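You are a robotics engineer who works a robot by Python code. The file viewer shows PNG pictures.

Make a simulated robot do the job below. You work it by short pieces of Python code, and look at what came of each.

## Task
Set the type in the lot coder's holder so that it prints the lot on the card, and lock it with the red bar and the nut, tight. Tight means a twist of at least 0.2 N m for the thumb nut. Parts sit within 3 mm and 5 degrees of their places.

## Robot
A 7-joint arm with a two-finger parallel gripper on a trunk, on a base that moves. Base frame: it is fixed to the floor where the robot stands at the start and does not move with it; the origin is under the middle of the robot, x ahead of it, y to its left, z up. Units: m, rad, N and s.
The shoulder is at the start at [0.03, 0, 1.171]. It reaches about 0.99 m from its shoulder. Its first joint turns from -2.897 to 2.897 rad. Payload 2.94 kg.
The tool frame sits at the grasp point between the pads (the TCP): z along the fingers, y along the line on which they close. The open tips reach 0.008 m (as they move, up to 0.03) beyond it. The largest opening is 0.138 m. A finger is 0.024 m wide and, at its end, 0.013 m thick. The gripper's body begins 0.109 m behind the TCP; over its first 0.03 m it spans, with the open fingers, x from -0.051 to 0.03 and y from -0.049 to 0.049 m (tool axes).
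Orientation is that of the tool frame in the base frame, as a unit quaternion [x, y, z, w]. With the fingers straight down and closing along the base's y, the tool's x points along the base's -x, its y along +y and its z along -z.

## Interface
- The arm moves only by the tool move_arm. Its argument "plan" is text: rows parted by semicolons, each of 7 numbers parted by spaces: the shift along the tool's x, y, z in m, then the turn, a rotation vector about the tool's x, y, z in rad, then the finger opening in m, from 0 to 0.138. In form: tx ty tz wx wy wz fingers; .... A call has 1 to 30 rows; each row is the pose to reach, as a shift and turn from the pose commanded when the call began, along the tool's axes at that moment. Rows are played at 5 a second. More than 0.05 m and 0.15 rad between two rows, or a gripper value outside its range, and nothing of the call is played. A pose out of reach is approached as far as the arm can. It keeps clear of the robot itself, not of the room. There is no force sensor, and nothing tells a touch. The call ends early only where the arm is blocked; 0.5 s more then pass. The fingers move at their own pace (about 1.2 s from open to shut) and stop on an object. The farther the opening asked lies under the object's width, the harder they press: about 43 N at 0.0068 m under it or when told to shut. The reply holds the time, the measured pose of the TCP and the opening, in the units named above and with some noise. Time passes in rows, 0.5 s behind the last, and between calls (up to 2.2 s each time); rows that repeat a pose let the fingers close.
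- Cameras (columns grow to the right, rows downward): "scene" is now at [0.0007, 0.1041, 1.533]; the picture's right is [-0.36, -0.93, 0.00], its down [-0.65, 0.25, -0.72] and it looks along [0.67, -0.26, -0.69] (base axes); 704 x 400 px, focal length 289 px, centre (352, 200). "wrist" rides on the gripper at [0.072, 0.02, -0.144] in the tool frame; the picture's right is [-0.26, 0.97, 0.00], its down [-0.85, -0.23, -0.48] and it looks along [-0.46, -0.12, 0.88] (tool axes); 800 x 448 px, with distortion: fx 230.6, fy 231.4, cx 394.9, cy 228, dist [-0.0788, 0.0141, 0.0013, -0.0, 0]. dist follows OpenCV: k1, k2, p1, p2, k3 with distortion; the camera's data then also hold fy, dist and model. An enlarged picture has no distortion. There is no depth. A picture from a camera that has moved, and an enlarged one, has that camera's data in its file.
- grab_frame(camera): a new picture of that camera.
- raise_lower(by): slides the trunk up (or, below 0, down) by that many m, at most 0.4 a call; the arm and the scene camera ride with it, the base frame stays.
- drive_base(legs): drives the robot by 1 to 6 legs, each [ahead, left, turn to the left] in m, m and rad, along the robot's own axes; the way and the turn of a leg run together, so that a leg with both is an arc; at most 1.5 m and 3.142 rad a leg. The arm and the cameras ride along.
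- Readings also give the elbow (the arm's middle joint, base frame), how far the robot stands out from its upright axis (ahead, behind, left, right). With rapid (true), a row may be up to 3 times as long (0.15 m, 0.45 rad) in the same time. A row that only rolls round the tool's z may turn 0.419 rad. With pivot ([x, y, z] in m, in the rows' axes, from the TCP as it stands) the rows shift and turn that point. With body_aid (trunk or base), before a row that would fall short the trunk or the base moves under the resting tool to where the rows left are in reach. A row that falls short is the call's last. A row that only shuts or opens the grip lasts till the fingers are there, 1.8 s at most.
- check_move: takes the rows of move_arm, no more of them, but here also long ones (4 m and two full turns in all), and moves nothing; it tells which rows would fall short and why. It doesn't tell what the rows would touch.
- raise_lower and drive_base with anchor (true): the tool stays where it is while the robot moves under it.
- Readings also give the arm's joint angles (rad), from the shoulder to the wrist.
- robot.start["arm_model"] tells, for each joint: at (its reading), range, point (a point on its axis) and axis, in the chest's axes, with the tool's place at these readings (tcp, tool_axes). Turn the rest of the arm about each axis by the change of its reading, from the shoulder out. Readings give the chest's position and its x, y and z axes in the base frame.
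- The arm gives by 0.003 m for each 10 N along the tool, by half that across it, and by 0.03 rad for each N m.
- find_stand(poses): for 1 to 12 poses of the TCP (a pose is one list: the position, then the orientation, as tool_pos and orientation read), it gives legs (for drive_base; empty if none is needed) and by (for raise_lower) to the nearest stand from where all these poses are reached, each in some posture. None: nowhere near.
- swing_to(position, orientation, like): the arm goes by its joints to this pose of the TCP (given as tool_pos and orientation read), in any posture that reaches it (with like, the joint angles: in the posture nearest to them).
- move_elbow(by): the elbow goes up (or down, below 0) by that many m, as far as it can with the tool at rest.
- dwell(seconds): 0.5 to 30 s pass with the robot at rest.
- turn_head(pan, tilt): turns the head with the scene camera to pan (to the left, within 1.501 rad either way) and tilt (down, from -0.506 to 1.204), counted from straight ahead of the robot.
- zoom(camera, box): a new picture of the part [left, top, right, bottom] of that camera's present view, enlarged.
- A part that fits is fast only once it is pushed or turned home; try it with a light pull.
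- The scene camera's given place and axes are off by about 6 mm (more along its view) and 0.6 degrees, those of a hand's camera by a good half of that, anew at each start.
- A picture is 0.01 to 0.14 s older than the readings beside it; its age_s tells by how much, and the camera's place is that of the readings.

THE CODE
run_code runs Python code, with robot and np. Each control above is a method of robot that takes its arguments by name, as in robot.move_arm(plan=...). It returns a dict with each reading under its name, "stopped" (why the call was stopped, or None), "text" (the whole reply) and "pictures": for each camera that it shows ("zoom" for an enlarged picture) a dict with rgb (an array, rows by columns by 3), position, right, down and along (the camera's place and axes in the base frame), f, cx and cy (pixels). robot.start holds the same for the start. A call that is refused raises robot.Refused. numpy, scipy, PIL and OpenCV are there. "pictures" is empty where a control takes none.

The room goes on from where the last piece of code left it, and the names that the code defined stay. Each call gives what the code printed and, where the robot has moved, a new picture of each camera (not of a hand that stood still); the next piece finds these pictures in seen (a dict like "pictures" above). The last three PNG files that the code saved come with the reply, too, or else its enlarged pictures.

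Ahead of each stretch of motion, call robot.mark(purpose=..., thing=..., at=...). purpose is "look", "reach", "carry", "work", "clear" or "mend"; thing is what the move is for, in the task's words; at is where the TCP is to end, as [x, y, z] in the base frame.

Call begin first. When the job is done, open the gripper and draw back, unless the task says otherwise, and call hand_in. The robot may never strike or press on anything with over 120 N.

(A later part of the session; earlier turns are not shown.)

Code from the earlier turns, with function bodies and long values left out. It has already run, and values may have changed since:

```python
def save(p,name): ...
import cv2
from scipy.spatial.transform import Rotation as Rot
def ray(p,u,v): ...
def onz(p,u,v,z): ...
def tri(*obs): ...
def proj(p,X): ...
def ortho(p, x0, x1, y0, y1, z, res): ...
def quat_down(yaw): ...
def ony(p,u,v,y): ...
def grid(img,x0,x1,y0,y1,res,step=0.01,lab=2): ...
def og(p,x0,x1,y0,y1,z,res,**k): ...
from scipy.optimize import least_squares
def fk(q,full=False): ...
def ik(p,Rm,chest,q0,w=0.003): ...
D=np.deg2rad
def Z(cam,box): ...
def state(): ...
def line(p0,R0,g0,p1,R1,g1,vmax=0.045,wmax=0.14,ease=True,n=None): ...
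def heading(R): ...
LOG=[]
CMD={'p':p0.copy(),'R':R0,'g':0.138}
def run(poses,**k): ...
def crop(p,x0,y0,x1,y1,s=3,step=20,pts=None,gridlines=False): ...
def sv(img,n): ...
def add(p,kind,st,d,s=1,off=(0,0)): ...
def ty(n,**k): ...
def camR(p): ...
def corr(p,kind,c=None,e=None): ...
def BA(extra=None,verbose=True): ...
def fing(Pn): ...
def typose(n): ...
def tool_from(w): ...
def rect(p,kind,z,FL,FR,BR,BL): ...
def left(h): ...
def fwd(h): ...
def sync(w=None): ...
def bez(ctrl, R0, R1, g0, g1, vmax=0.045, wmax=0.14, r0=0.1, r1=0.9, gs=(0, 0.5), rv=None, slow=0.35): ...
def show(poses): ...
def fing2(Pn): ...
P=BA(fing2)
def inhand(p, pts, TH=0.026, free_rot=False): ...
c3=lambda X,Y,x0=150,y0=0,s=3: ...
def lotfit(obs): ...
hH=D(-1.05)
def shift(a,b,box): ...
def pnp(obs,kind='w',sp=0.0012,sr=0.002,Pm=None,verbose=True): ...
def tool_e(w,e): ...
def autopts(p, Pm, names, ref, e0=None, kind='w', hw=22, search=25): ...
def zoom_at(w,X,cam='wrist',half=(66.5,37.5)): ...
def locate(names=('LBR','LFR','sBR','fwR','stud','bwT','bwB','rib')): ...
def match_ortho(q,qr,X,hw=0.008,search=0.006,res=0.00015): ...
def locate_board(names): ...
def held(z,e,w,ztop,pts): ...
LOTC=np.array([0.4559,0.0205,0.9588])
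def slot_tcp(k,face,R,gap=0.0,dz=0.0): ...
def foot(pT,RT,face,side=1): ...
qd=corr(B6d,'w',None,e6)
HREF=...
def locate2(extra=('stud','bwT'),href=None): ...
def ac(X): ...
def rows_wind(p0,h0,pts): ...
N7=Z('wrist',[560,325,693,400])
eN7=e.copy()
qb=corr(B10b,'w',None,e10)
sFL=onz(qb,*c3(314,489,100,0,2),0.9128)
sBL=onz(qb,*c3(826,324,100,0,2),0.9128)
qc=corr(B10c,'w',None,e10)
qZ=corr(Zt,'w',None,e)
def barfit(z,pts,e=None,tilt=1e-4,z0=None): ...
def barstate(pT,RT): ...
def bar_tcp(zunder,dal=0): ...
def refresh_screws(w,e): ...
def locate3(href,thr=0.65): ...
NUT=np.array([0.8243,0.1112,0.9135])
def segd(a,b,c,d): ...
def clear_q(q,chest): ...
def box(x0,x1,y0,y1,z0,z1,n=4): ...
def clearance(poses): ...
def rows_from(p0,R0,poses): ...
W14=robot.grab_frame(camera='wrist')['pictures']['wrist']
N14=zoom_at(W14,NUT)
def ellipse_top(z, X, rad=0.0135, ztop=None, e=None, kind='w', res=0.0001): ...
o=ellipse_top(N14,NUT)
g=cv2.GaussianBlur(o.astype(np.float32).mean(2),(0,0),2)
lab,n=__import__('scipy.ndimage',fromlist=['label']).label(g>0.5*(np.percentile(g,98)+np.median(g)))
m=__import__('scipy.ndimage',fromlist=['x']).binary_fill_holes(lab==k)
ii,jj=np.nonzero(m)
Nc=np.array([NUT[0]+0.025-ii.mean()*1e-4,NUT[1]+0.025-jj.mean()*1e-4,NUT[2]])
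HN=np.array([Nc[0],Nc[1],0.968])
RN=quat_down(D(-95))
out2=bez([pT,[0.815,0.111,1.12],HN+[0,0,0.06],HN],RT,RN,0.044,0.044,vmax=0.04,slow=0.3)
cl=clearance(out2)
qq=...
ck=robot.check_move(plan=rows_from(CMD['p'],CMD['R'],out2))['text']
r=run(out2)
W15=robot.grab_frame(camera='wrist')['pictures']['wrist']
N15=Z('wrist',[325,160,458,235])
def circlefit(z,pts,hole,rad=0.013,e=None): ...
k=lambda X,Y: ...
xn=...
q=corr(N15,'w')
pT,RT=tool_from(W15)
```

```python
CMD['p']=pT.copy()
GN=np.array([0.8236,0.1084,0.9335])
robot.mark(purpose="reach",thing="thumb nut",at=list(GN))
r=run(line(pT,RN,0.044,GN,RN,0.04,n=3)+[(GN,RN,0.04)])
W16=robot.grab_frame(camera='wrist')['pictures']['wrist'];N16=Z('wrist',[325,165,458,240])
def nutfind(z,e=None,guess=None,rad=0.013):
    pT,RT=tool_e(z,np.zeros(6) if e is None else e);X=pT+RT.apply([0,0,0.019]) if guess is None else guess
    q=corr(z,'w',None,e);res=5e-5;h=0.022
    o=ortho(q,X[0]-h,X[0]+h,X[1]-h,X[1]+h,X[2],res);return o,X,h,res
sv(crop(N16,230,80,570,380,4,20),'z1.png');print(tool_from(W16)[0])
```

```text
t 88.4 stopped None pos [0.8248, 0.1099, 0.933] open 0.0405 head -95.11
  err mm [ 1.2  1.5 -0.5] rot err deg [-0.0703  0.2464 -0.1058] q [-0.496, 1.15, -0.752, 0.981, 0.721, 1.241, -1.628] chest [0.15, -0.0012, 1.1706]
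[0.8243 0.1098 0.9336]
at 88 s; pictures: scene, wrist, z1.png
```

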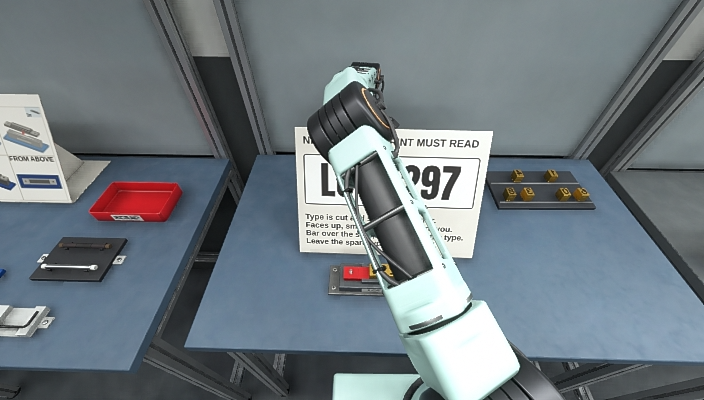

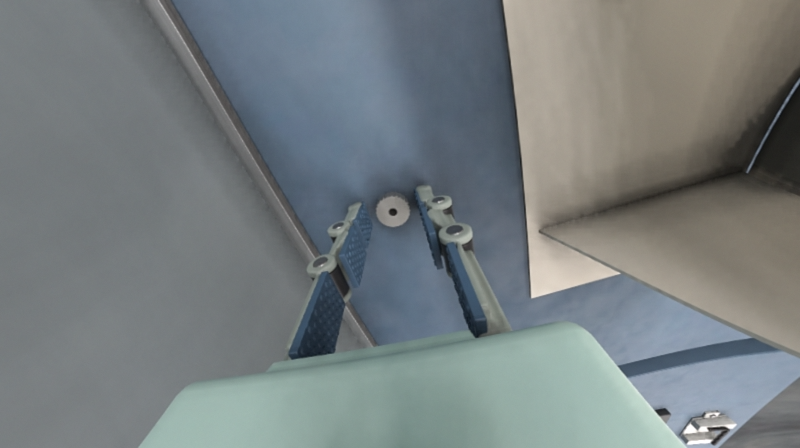

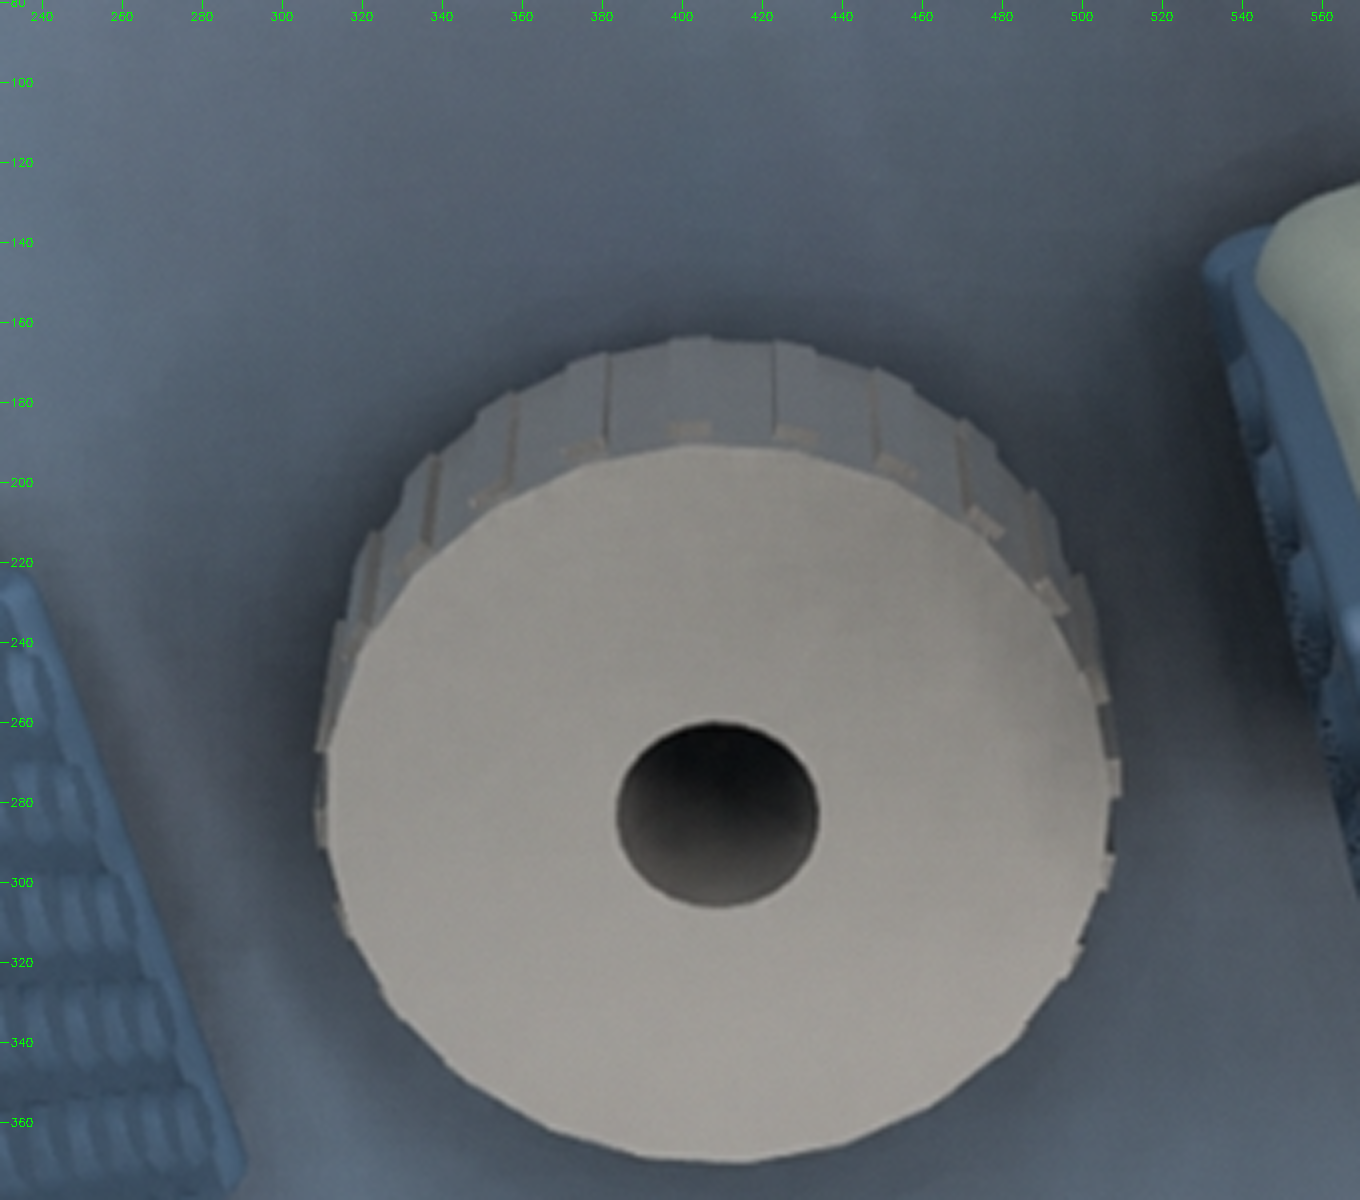

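```python
k=lambda X,Y:c3(X,Y,230,80,4)
xn=circlefit(N16,[k(715,445),k(720,1163),k(327,800),k(1109,800),k(412,577),k(985,540),k(450,1068),k(1010,1045)],k(717,814),0.01295)
pT,RT=tool_from(W16);nt=RT.inv().apply(xn-pT);print('nut in hand',nt*1000)
a=CMD['p'].copy()
if abs(nt[0])>0.0012: a=a+RT.apply([nt[0],0,0])*0.8
r=run([(a,RN,0.04),(a,RN,0.016)] if abs(nt[0])>0.0012 else [(a,RN,0.016)])
W17=robot.grab_frame(camera='wrist')['pictures']['wrist'];N17=Z('wrist',[325,165,458,240])
sv(crop(N17,230,80,570,380,4,20),'z1.png')
```

```text
nut top [0.8237 0.1096 0.9138] [-0.01  0.01 -0.07 -0.05  0.02  0.01  0.04  0.04  0.   -0.07]
nut in hand [ 0.3321  0.5288 19.8025]
t 89.6 stopped None pos [0.8248, 0.1098, 0.9329] open 0.0249 head -95.11
  err mm [ 1.2  1.4 -0.6] rot err deg [-0.0703  0.2464 -0.1058] q [-0.496, 1.152, -0.752, 0.979, 0.721, 1.241, -1.628] chest [0.15, -0.0012, 1.1706]
at 90 s; pictures: scene, wrist, z1.png
```

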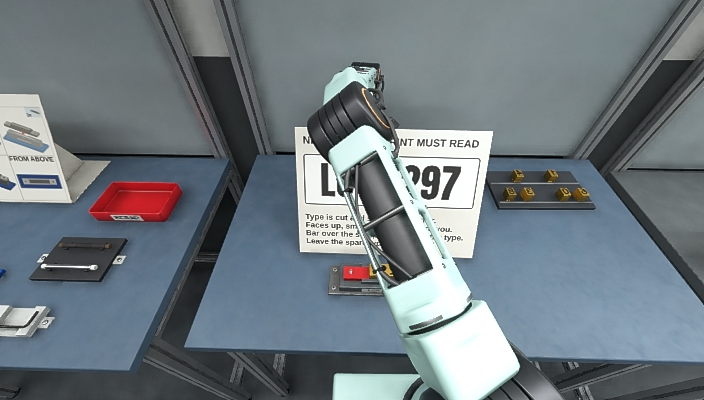

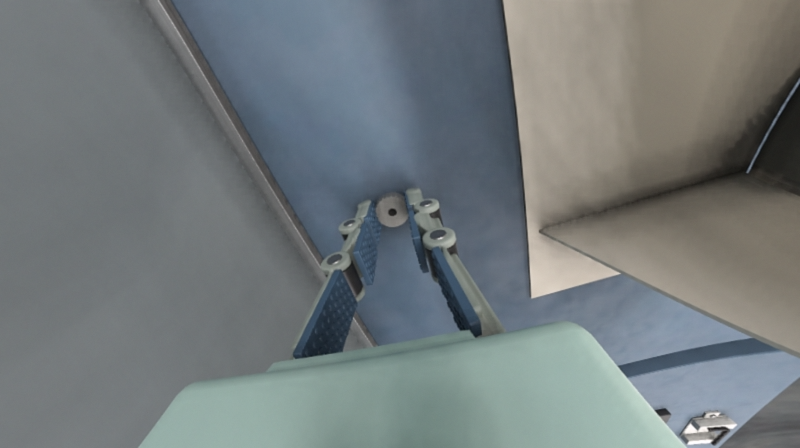

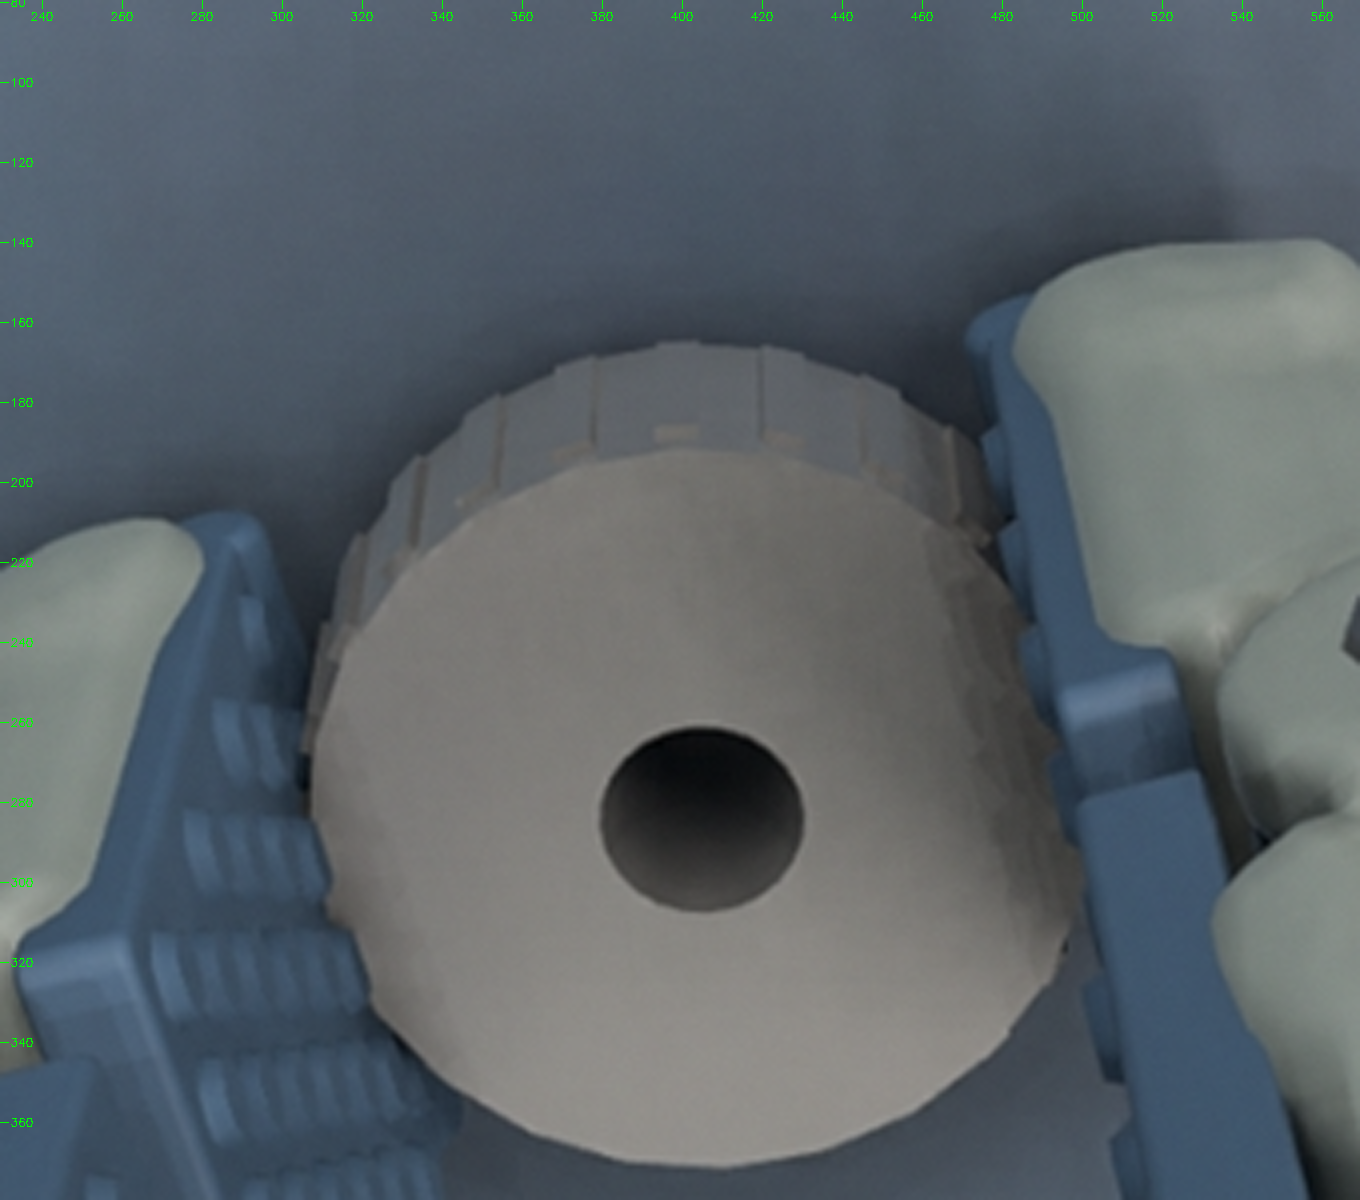

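```python
q=corr(N17,'w');pT,RT=tool_from(W17)
o,d=ray(q,*k(702,819));o=RT.inv().apply(o-pT);d=RT.inv().apply(d);nut_t=o+d*(0.0198-o[2])/d[2];print(nut_t*1000)
CMD['p']=(CMD['p']+pT)/2;p=CMD['p'].copy()
RK=quat_down(D(-70));HK=np.array([P['stud'][0],P['stud'][1],0.999])
back=bez([p,p+[0,0,0.17],[0.775,0.111,1.235],[0.66,0.115,1.29],[0.52,0.13,1.21],HK+[0,0,0.10],HK],RN,RK,0.016,0.016,r0=0.5,r1=0.9,vmax=0.047)
cl=clearance(back);print(len(back),cl.round(3))
ck=robot.check_move(plan=rows_from(CMD['p'],CMD['R'],back))['text'];print(ck)
qq=np.array(LOG[-1]['joint angles']);ch=np.array(LOG[-1]['chest position'])
for p_,R_,g_ in back: qq,er=ik(p_,R_.as_matrix(),ch,qq,w=0.003)
print(qq)
if 'every row' in ck and cl.min()>0.035 and len(back)<=30:
    robot.mark(purpose="carry",thing="thumb nut",at=[0.458,0.1405,0.986])
    r=run(back);print(r['text'])
    HR4=[(n,X,q_,0.0125 if n in 'LT' else hw) for n,X,q_,hw in HREF]+[('2',LOTC+left(hH)*0.030+[0,0,0.0007],qZ,0.009)][:0]
    w,e,pT,RT=locate3(HR4)
    N18=Z('wrist',[325,165,458,240]);sv(crop(N18,150,0,650,448,2,20),'z1.png')
```

```text
[ 0.3641 -0.0048 19.8   ]
19 [0.085 0.081 0.079 0.082 0.086 0.073 0.053 0.051 0.07  0.076 0.067 0.072
 0.089 0.098 0.098 0.088 0.072 0.057 0.047]
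every row is in reach
[-1.2081  0.1345 -0.7713  2.3795  0.151   0.671  -1.597 ]
t 96.0 stopped None pos [0.4611, 0.1418, 0.9972] open 0.0249 head -70.21
  err mm [ 3.1  1.3 -1.8] rot err deg [ 0.1315  0.1878 -0.2094] q [0.67, 0.307, 1.243, 2.361, -0.436, 0.726, -1.025] chest [0.1482, -0.0007, 1.1701]
t: 96.0
tool_pos: [0.4611, 0.1418, 0.9972]
orientation: [0.818, -0.575, -0.002, 0.0]
opening: 0.0249
joint angles: [0.67, 0.307, 1.243, 2.361, -0.436, 0.726, -1.025]
elbow: [0.2957, -0.0491, 1.5117]
joints allow a turn about the tool's z of: [4.363, -2.618]
trunk travel left (down, up): [-0.39, 0.064]
robot x, y, heading: [0.1508, 0.0016, -0.001]
stands out: [0.369, 0.283, 0.283, 0.283]
chest position: [0.1482, -0.0007, 1.1701]
chest axes: [[1.0, -0.0011, -0.0001], [0.0011, 1.0, 0.0], [0.0001, 0.0, 1.0]]
head pan, tilt: [0.0, 0.85]

Traceback (most recent call last):
  File "code72", line 16, in <module>
    w,e,pT,RT=locate3(HR4)
              ~~~~~~~^^^^^
  File "code62", line 11, in locate3
    print();e=pnp(o);pT,RT=tool_e(w,e)
              ~~~^^^
  File "code31", line 7, in pnp
    if verbose: print('pnp world shift mm',camR(obs[0][0])@s.x[:3]*1000,'rot deg',np.rad2deg(camR(obs[0][0])@s.x[3:]),'res px',(s.fun[:-6]*0.6).round(1))
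                                                ~~~^^^
IndexError: list index out of range
at 96 s; pictures: scene, wrist
```

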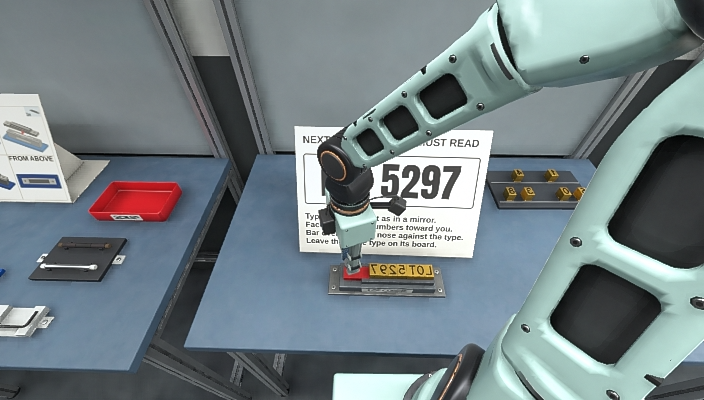

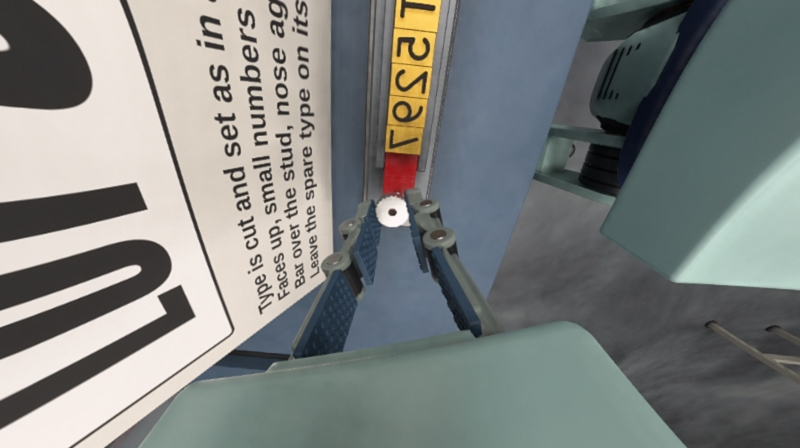

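```python
DG={n:LOTC+left(hH)*(0.0198*(i+0.5))+[0,0,0.0007] for i,n in enumerate('5297')}
o=[]
for n in '52':
    Xa,sc=match_ortho(qZ,qc,DG[n]+left(hH)*(0.002 if n=='5' else 0),hw=0.0065 if n=='5' else 0.009);print(n,sc,(Xa-DG[n])*1000)
HR5=[(n,DG[n],qZ,0.009) for n in '297']+[('5',DG['5'],qc,0.009)]
w,e,pT,RT=locate3(HR5)
def nutstate(pT,RT):
    b=pT+RT.apply(nut_t+[0,0,0.012]);d=(b-P['stud'])*1000;print('nut underside vs stud top mm',d.round(2),'tilt deg',np.rad2deg(RT.apply([0,0,1])[:2]).round(2));return d
nutstate(pT,RT)
N18=Z('wrist',[325,130,475,240]);q=corr(N18,'w',None,e)
sv(crop(N18,150,0,650,448,2,20,[proj(q,P[n]) for n in('bwT','bwB','stud')]),'z1.png')
sv(crop(Z('scene',[310,235,427,301]),100,50,500,350,3,20),'z2.png')
```

```text
5 0.9816266 [-0.2506  2.0369  0.    ]
2 0.97792375 [-0.3106  0.0662  0.    ]
2 0.97 [-0.2 -1.   0. ] | 9 0.96 [-0.2 -1.   0. ] | 7 0.97 [-0.3 -0.9  0. ] | 5 0.92 [-0.4 -1.1  0. ] | 
pnp world shift mm [ 0.1906  0.8782 -0.7617] rot deg [ 0.0332 -0.0074  0.0546] res px [ 0.7 -0.1  0.4  0.1 -0.3 -0.  -0.9  0.1]
TRUE tool [0.4619 0.1418 0.9983] head -70.11 vs cmd mm [ 3.9089  1.2941 -0.707 ] [ 0.3538  0.1648 -0.1089]
nut underside vs stud top mm [ 3.95  1.15 12.09] tilt deg [-0.16  0.35]
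at 96 s; pictures: z1.png, z2.png
```

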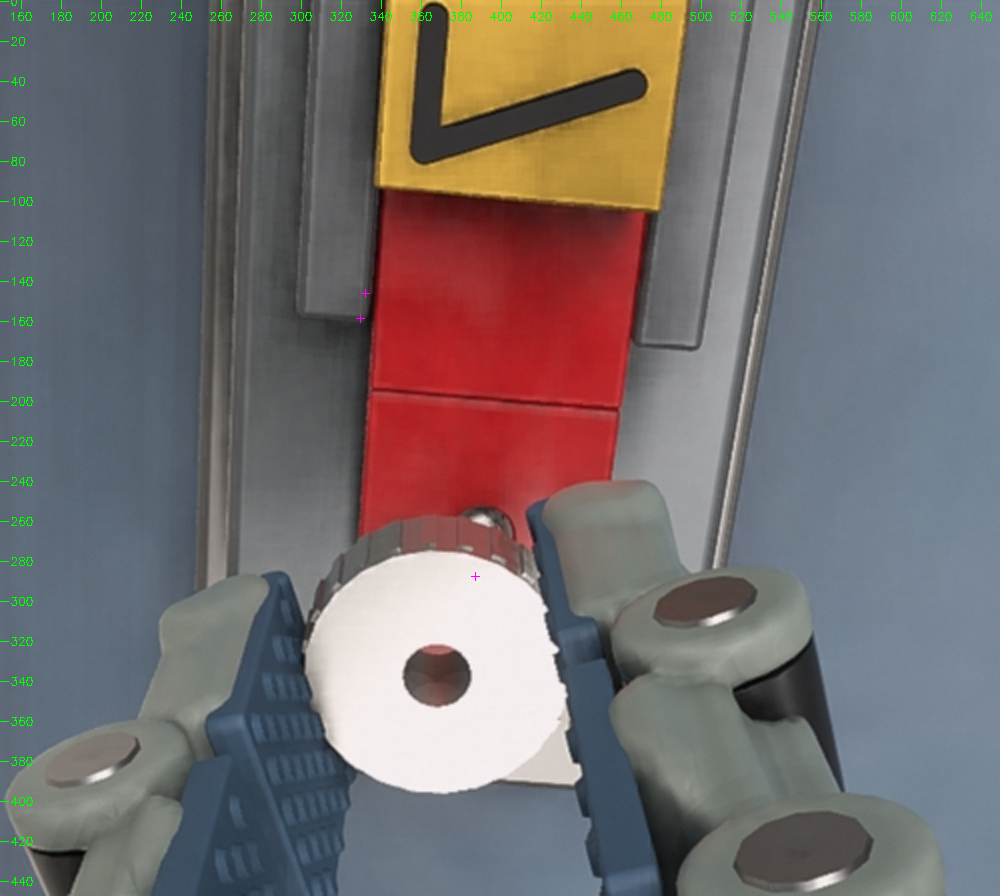

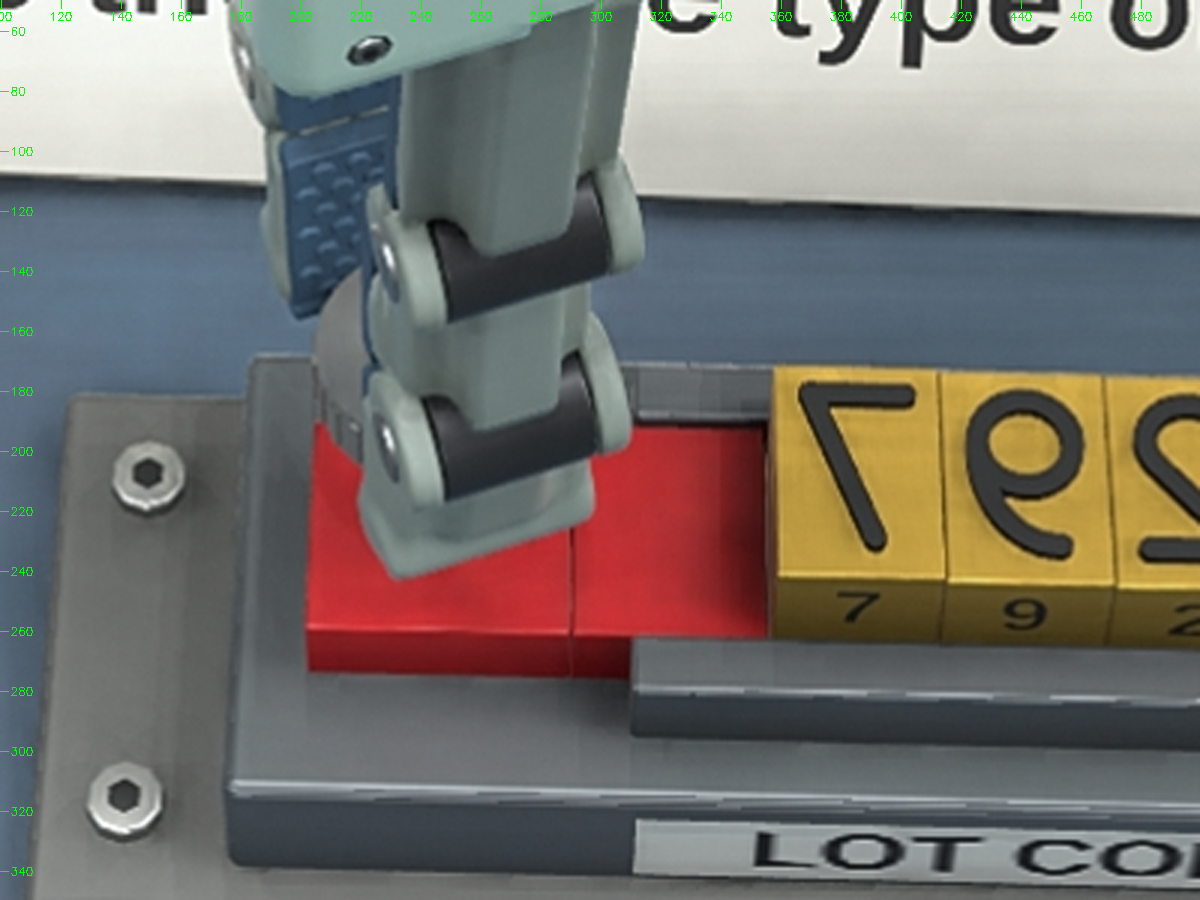

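```python
qZ=dict(qZ);qZ['position']=qZ['position']+np.array([0.00028,-0.00005,0])
HR5=[(n,DG[n],qZ,0.009) for n in '297']+[('5',DG['5'],qc,0.009),('sFL',sFL,qb,0.005),('sBL',sBL,qb,0.005)]
CMD['p']=pT+[0.0003,0,0];CMD['R']=Rot.from_rotvec(D(np.array([0.25,0.17,0])))*CMD['R']
RK=quat_down(D(15))
def nut_tcp(R,dz): return P['stud']+[0,0,dz]-R.apply(nut_t+[0,0,0.012])
A=nut_tcp(RK,0.003)
poses=line(CMD['p'],CMD['R'],0.016,A,RK,0.016,wmax=0.148,ease=False)
print(len(poses),clearance(poses).round(3))
ck=robot.check_move(plan=rows_from(CMD['p'],CMD['R'],poses))['text'];print(ck)
if 'every row' in ck and clearance(poses).min()>0.03:
    r=run(poses);print(r['text'])
    w,e,pT,RT=locate3(HR5);nutstate(pT,RT)
    N18=Z('wrist',[315,150,475,250]);q=corr(N18,'w',None,e)
    sv(crop(N18,50,0,750,448,2,20,[proj(q,P[n]) for n in('bwT','bwB','stud')]),'z1.png')
    sv(crop(Z('scene',[310,235,427,301]),100,50,500,350,3,20),'z2.png')
```

```text
11 [0.045 0.046 0.049 0.052 0.055 0.06  0.064 0.069 0.07  0.064 0.061]
every row is in reach
t 98.5 stopped None pos [0.4559, 0.1415, 0.9897] open 0.0249 head 14.70
  err mm [-1.7496  1.0989  0.5   ] rot err deg [-0.1136 -0.015  -0.2952] q [0.798, 0.623, 1.503, 2.388, -0.836, 0.904, -2.11] chest [0.1482, -0.0007, 1.1701]
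t: 98.5
tool_pos: [0.4559, 0.1415, 0.9897]
orientation: [0.992, 0.128, 0.0, 0.001]
opening: 0.0249
joint angles: [0.798, 0.623, 1.503, 2.388, -0.836, 0.904, -2.11]
elbow: [0.3512, -0.1272, 1.4599]
joints allow a turn about the tool's z of: [5.76, -1.222]
trunk travel left (down, up): [-0.39, 0.064]
robot x, y, heading: [0.1508, 0.0016, -0.001]
stands out: [0.405, 0.283, 0.283, 0.283]
chest position: [0.1482, -0.0007, 1.1701]
chest axes: [[1.0, -0.0011, 0.0], [0.0011, 1.0, 0.0], [0.0, 0.0, 1.0]]
head pan, tilt: [0.0, 0.85]
2 0.94 [2.6 2.2 0. ] | 9 0.94 [2.4 2.  0. ] | 7 0.98 [2.1 1.8 0. ] | 5 0.95 [2.6 2.3 0. ] | sFL 0.66 [2.6 0.8 0. ] | sBL 0.89 [2.1 0.9 0. ] | 
pnp world shift mm [-1.2025 -1.3691  1.7791] rot deg [ 0.0233  0.1272 -0.0539] res px [ 0.2  0.7  0.2 -0.3  0.3 -2.  -0.4  0.5 -0.1  0.3 -0.2  0.1]
TRUE tool [0.4553 0.1402 0.9915] head 14.69 vs cmd mm [-2.3397 -0.1809  2.2671] [-0.1098  0.1617 -0.3133]
nut underside vs stud top mm [-2.43 -0.24  5.27] tilt deg [-0.16 -0.11]
at 99 s; pictures: scene, wrist, z1.png, z2.png
```

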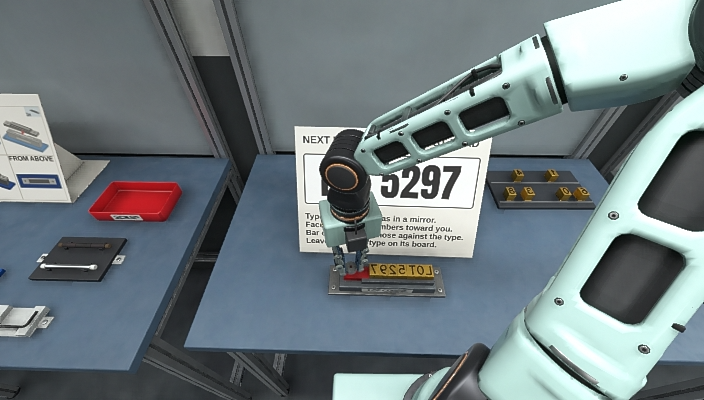

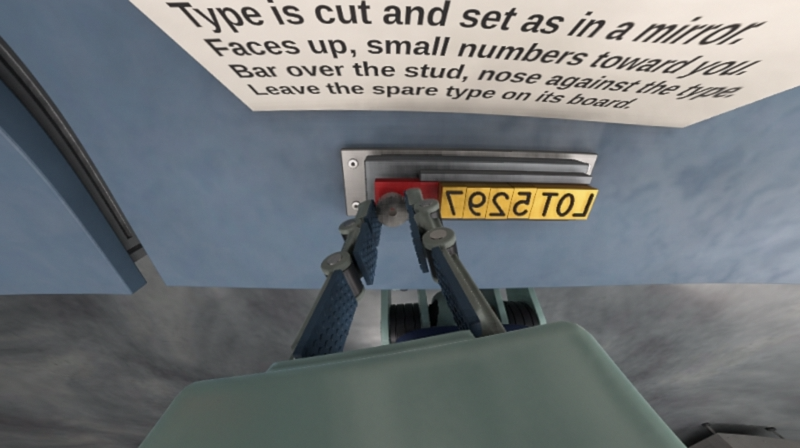

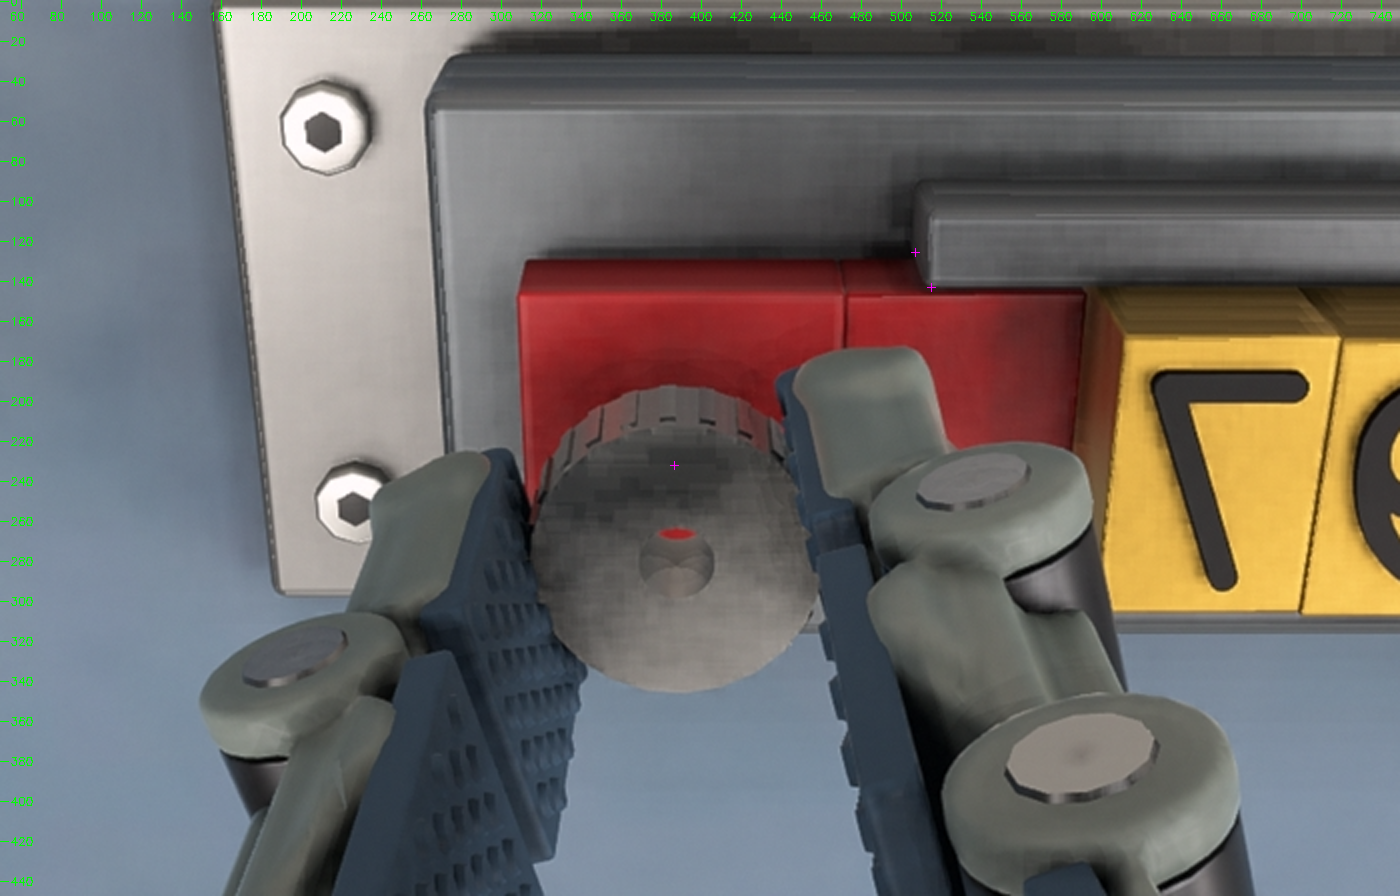

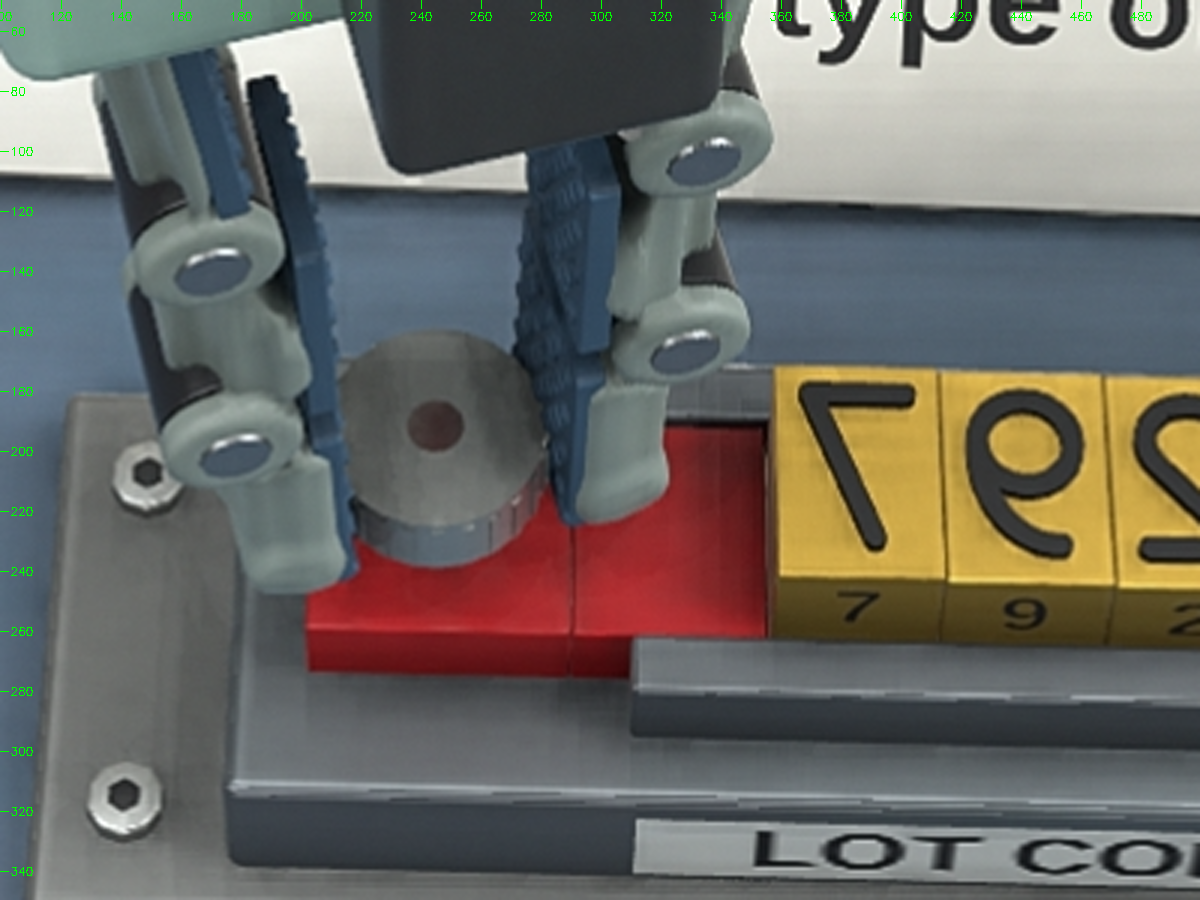

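```python
HR5=[(n,DG[n],qZ,0.009) for n in '297']+[('5',DG['5'],qc,0.009),('sFL',sFL,qb,0.005),('sBL',sBL,qb,0.005),('sBR',P['sBR'],qd,0.005)]
CMD['p']=pT.copy()
A=nut_tcp(RK,0.0015)+[-0.0005,0,0]
r=run([(A+[0,0,0.002],RK,0.016),(A,RK,0.016)])
w,e,pT,RT=locate3(HR5,0.75);d=nutstate(pT,RT)
if np.hypot(d[0],d[1])<1.1:
    CMD['p']=pT.copy();A=pT-np.array([d[0]*0.6,d[1]*0.6,d[2]+3.0])/1000
    robot.mark(purpose="work",thing="thumb nut",at=list(A))
    r=run([((pT+A)/2,RK,0.016),(A,RK,0.016)])
    w,e,pT,RT=locate3(HR5,0.75);d=nutstate(pT,RT)
N18=Z('wrist',[325,165,458,240]);sv(crop(N18,230,80,570,380,3,20),'z1.png')
sv(crop(Z('scene',[310,235,427,301]),100,100,400,330,3,20),'z2.png')
```

```text
t 99.2 stopped None pos [0.4582, 0.1406, 0.9877] open 0.0249 head 14.59
  err mm [1.0504 0.1989 0.    ] rot err deg [-0.0986 -0.1286 -0.4089] q [0.78, 0.627, 1.484, 2.382, -0.843, 0.901, -2.105] chest [0.1483, -0.0006, 1.1701]
2 0.95 [2.3 1.3 0. ] | 9 0.94 [2.1 1.2 0. ] | 7 0.98 [1.8 1.  0. ] | 5 0.96 [2.2 1.2 0. ] | sFL 0.54 [2.1 0.7 0. ] | sBL 0.88 [1.9 0.7 0. ] | sBR 0.43 [-0.3 -1.4  0. ] | 
pnp world shift mm [-1.474  -0.974   0.6676] rot deg [ 0.0065  0.0684 -0.0956] res px [ 0.3  1.   0.3  0.1  0.1 -1.9 -0.5  0.1 -0.2  0.2]
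TRUE tool [0.4574 0.1411 0.9887] head 14.49 vs cmd mm [0.2588 0.6512 1.0192] [-0.1563  0.135  -0.5087]
nut underside vs stud top mm [-0.32  0.56  2.52] tilt deg [-0.14 -0.16]
t 99.9 stopped None pos [0.4567, 0.1416, 0.9811] open 0.0249 head 14.59
  err mm [-0.8978  0.8847 -2.1009] rot err deg [-0.0986 -0.1286 -0.4089] q [0.761, 0.63, 1.457, 2.388, -0.86, 0.885, -2.093] chest [0.1483, -0.0007, 1.1701]
2 0.94 [1.5 0.9 0. ] | 9 0.93 [1.2 0.6 0. ] | 7 0.98 [0.9 0.5 0. ] | 5 0.95 [1.4 0.9 0. ] | sFL 0.56 [ 1.4 -0.3  0. ] | sBL 0.87 [ 1.  -0.3  0. ] | sBR 0.41 [-1.3 -1.9  0. ] | 
pnp world shift mm [-0.364  -0.2792  1.3628] rot deg [ 0.0448  0.0695 -0.0812] res px [ 0.5  1.1  0.1 -0.3  0.2 -2.3 -0.6  0.4 -0.4  0.3]
TRUE tool [0.4576 0.141  0.9828] head 14.46 vs cmd mm [-0.0021  0.301  -0.4254] [-0.146   0.1042 -0.5423]
nut underside vs stud top mm [-0.11  0.53 -3.43] tilt deg [-0.1  -0.15]
at 100 s; pictures: scene, wrist, z1.png, z2.png
```

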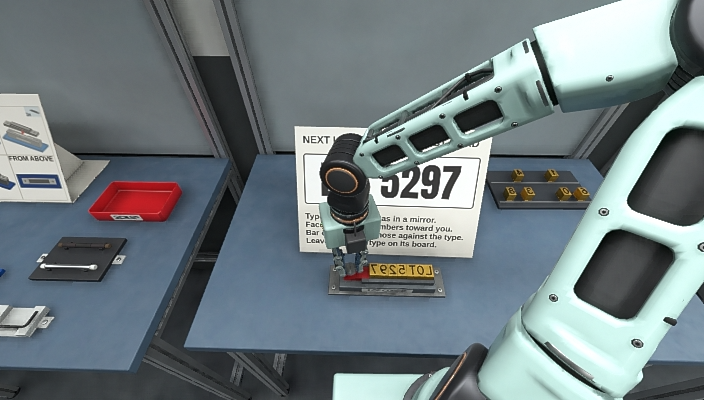

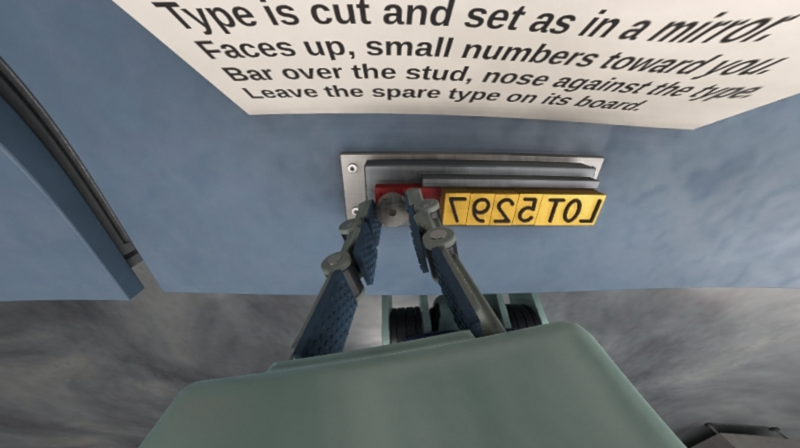

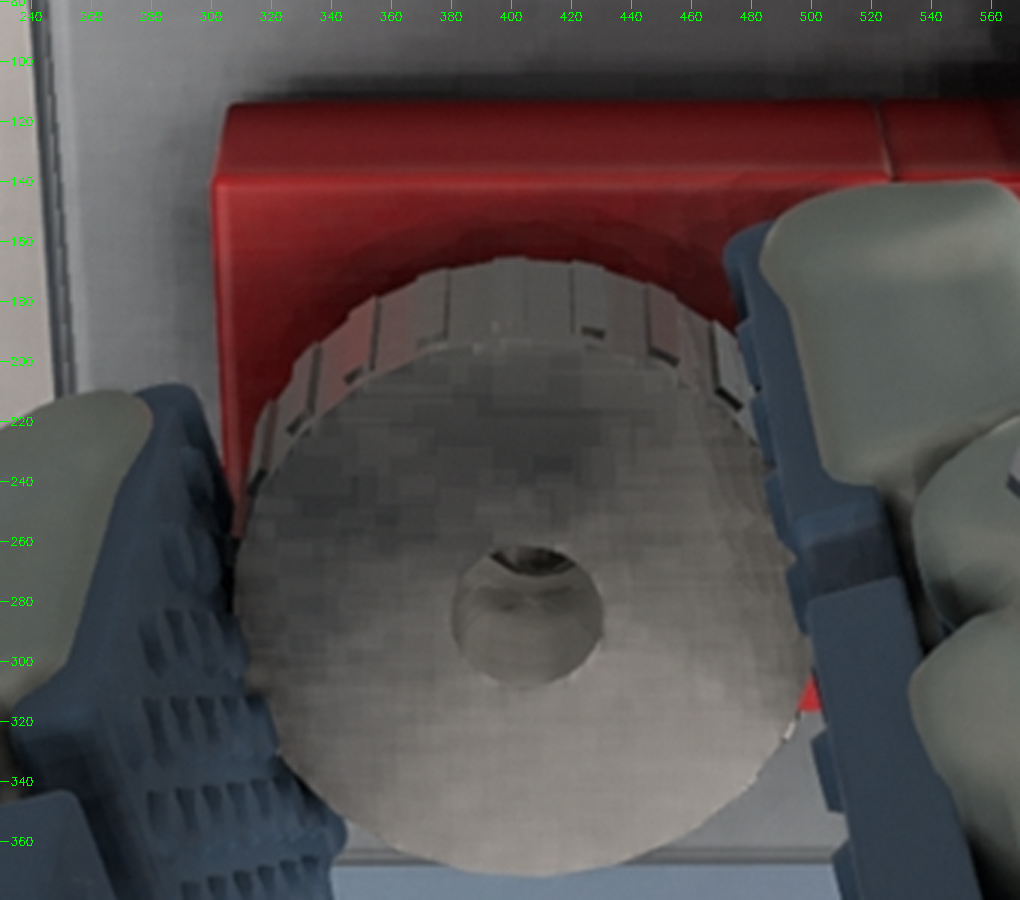

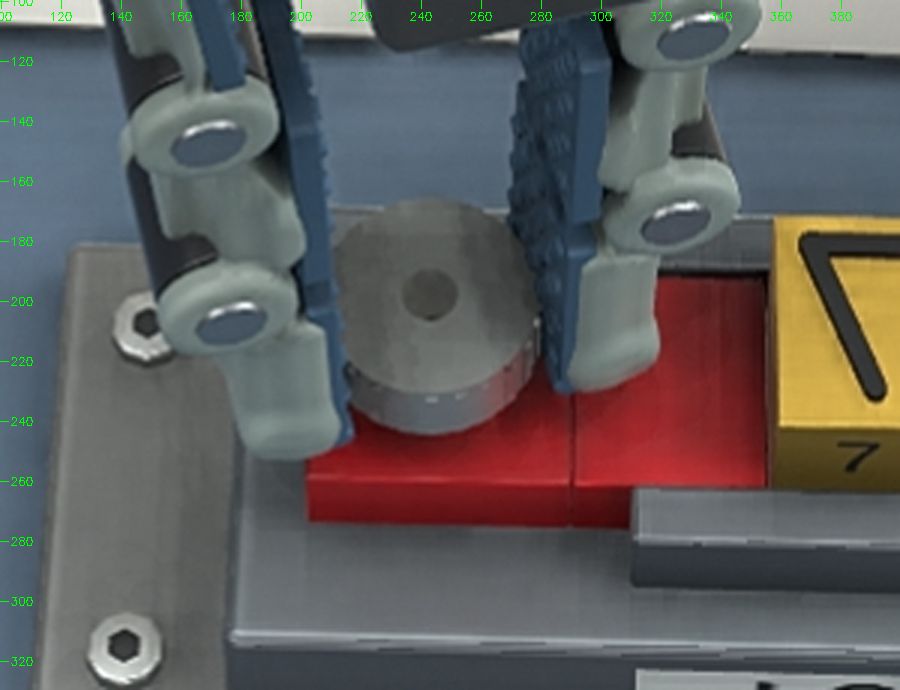

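```python
HR5=[h for h in HR5 if h[0]!='sBR']
z_before=pT[2];CMD['p'][2]=pT[2]
A=CMD['p']+[0,-0.0002,-0.003]
r=run([(A,RK,0.016)])
w,e,pT,RT=locate3(HR5,0.75);d=nutstate(pT,RT);print('went down mm',(z_before-pT[2])*1000)
N18=Z('wrist',[325,165,458,240]);sv(crop(N18,230,80,570,380,3,20),'z1.png')
sv(crop(Z('scene',[310,235,427,301]),100,100,400,330,3,20),'z2.png')
```

```text
t 100.4 stopped None pos [0.4579, 0.1409, 0.9793] open 0.0249 head 14.59
  err mm [ 0.3022  0.3847 -0.4755] rot err deg [-0.0986 -0.1286 -0.4089] q [0.752, 0.632, 1.445, 2.389, -0.869, 0.88, -2.089] chest [0.1478, -0.0009, 1.1702]
2 0.94 [2.1 2.3 0. ] | 9 0.93 [2.  2.1 0. ] | 7 0.98 [1.6 2.  0. ] | 5 0.95 [2.1 2.3 0. ] | sFL 0.6 [2.1 1.5 0. ] | sBL 0.88 [1.8 1.5 0. ] | 
pnp world shift mm [-1.263  -1.8537  0.7817] rot deg [ 0.0167  0.094  -0.0522] res px [ 0.2  0.7  0.2 -0.2  0.3 -2.5 -0.5  0.5 -0.3  0.4]
TRUE tool [0.4576 0.1405 0.9804] head 14.51 vs cmd mm [0.016  0.0105 0.6087] [-0.1658  0.0967 -0.4919]
nut underside vs stud top mm [-0.09  0.03 -5.82] tilt deg [-0.1  -0.17]
went down mm 2.391294867063243
at 100 s; pictures: scene, wrist, z1.png, z2.png
```

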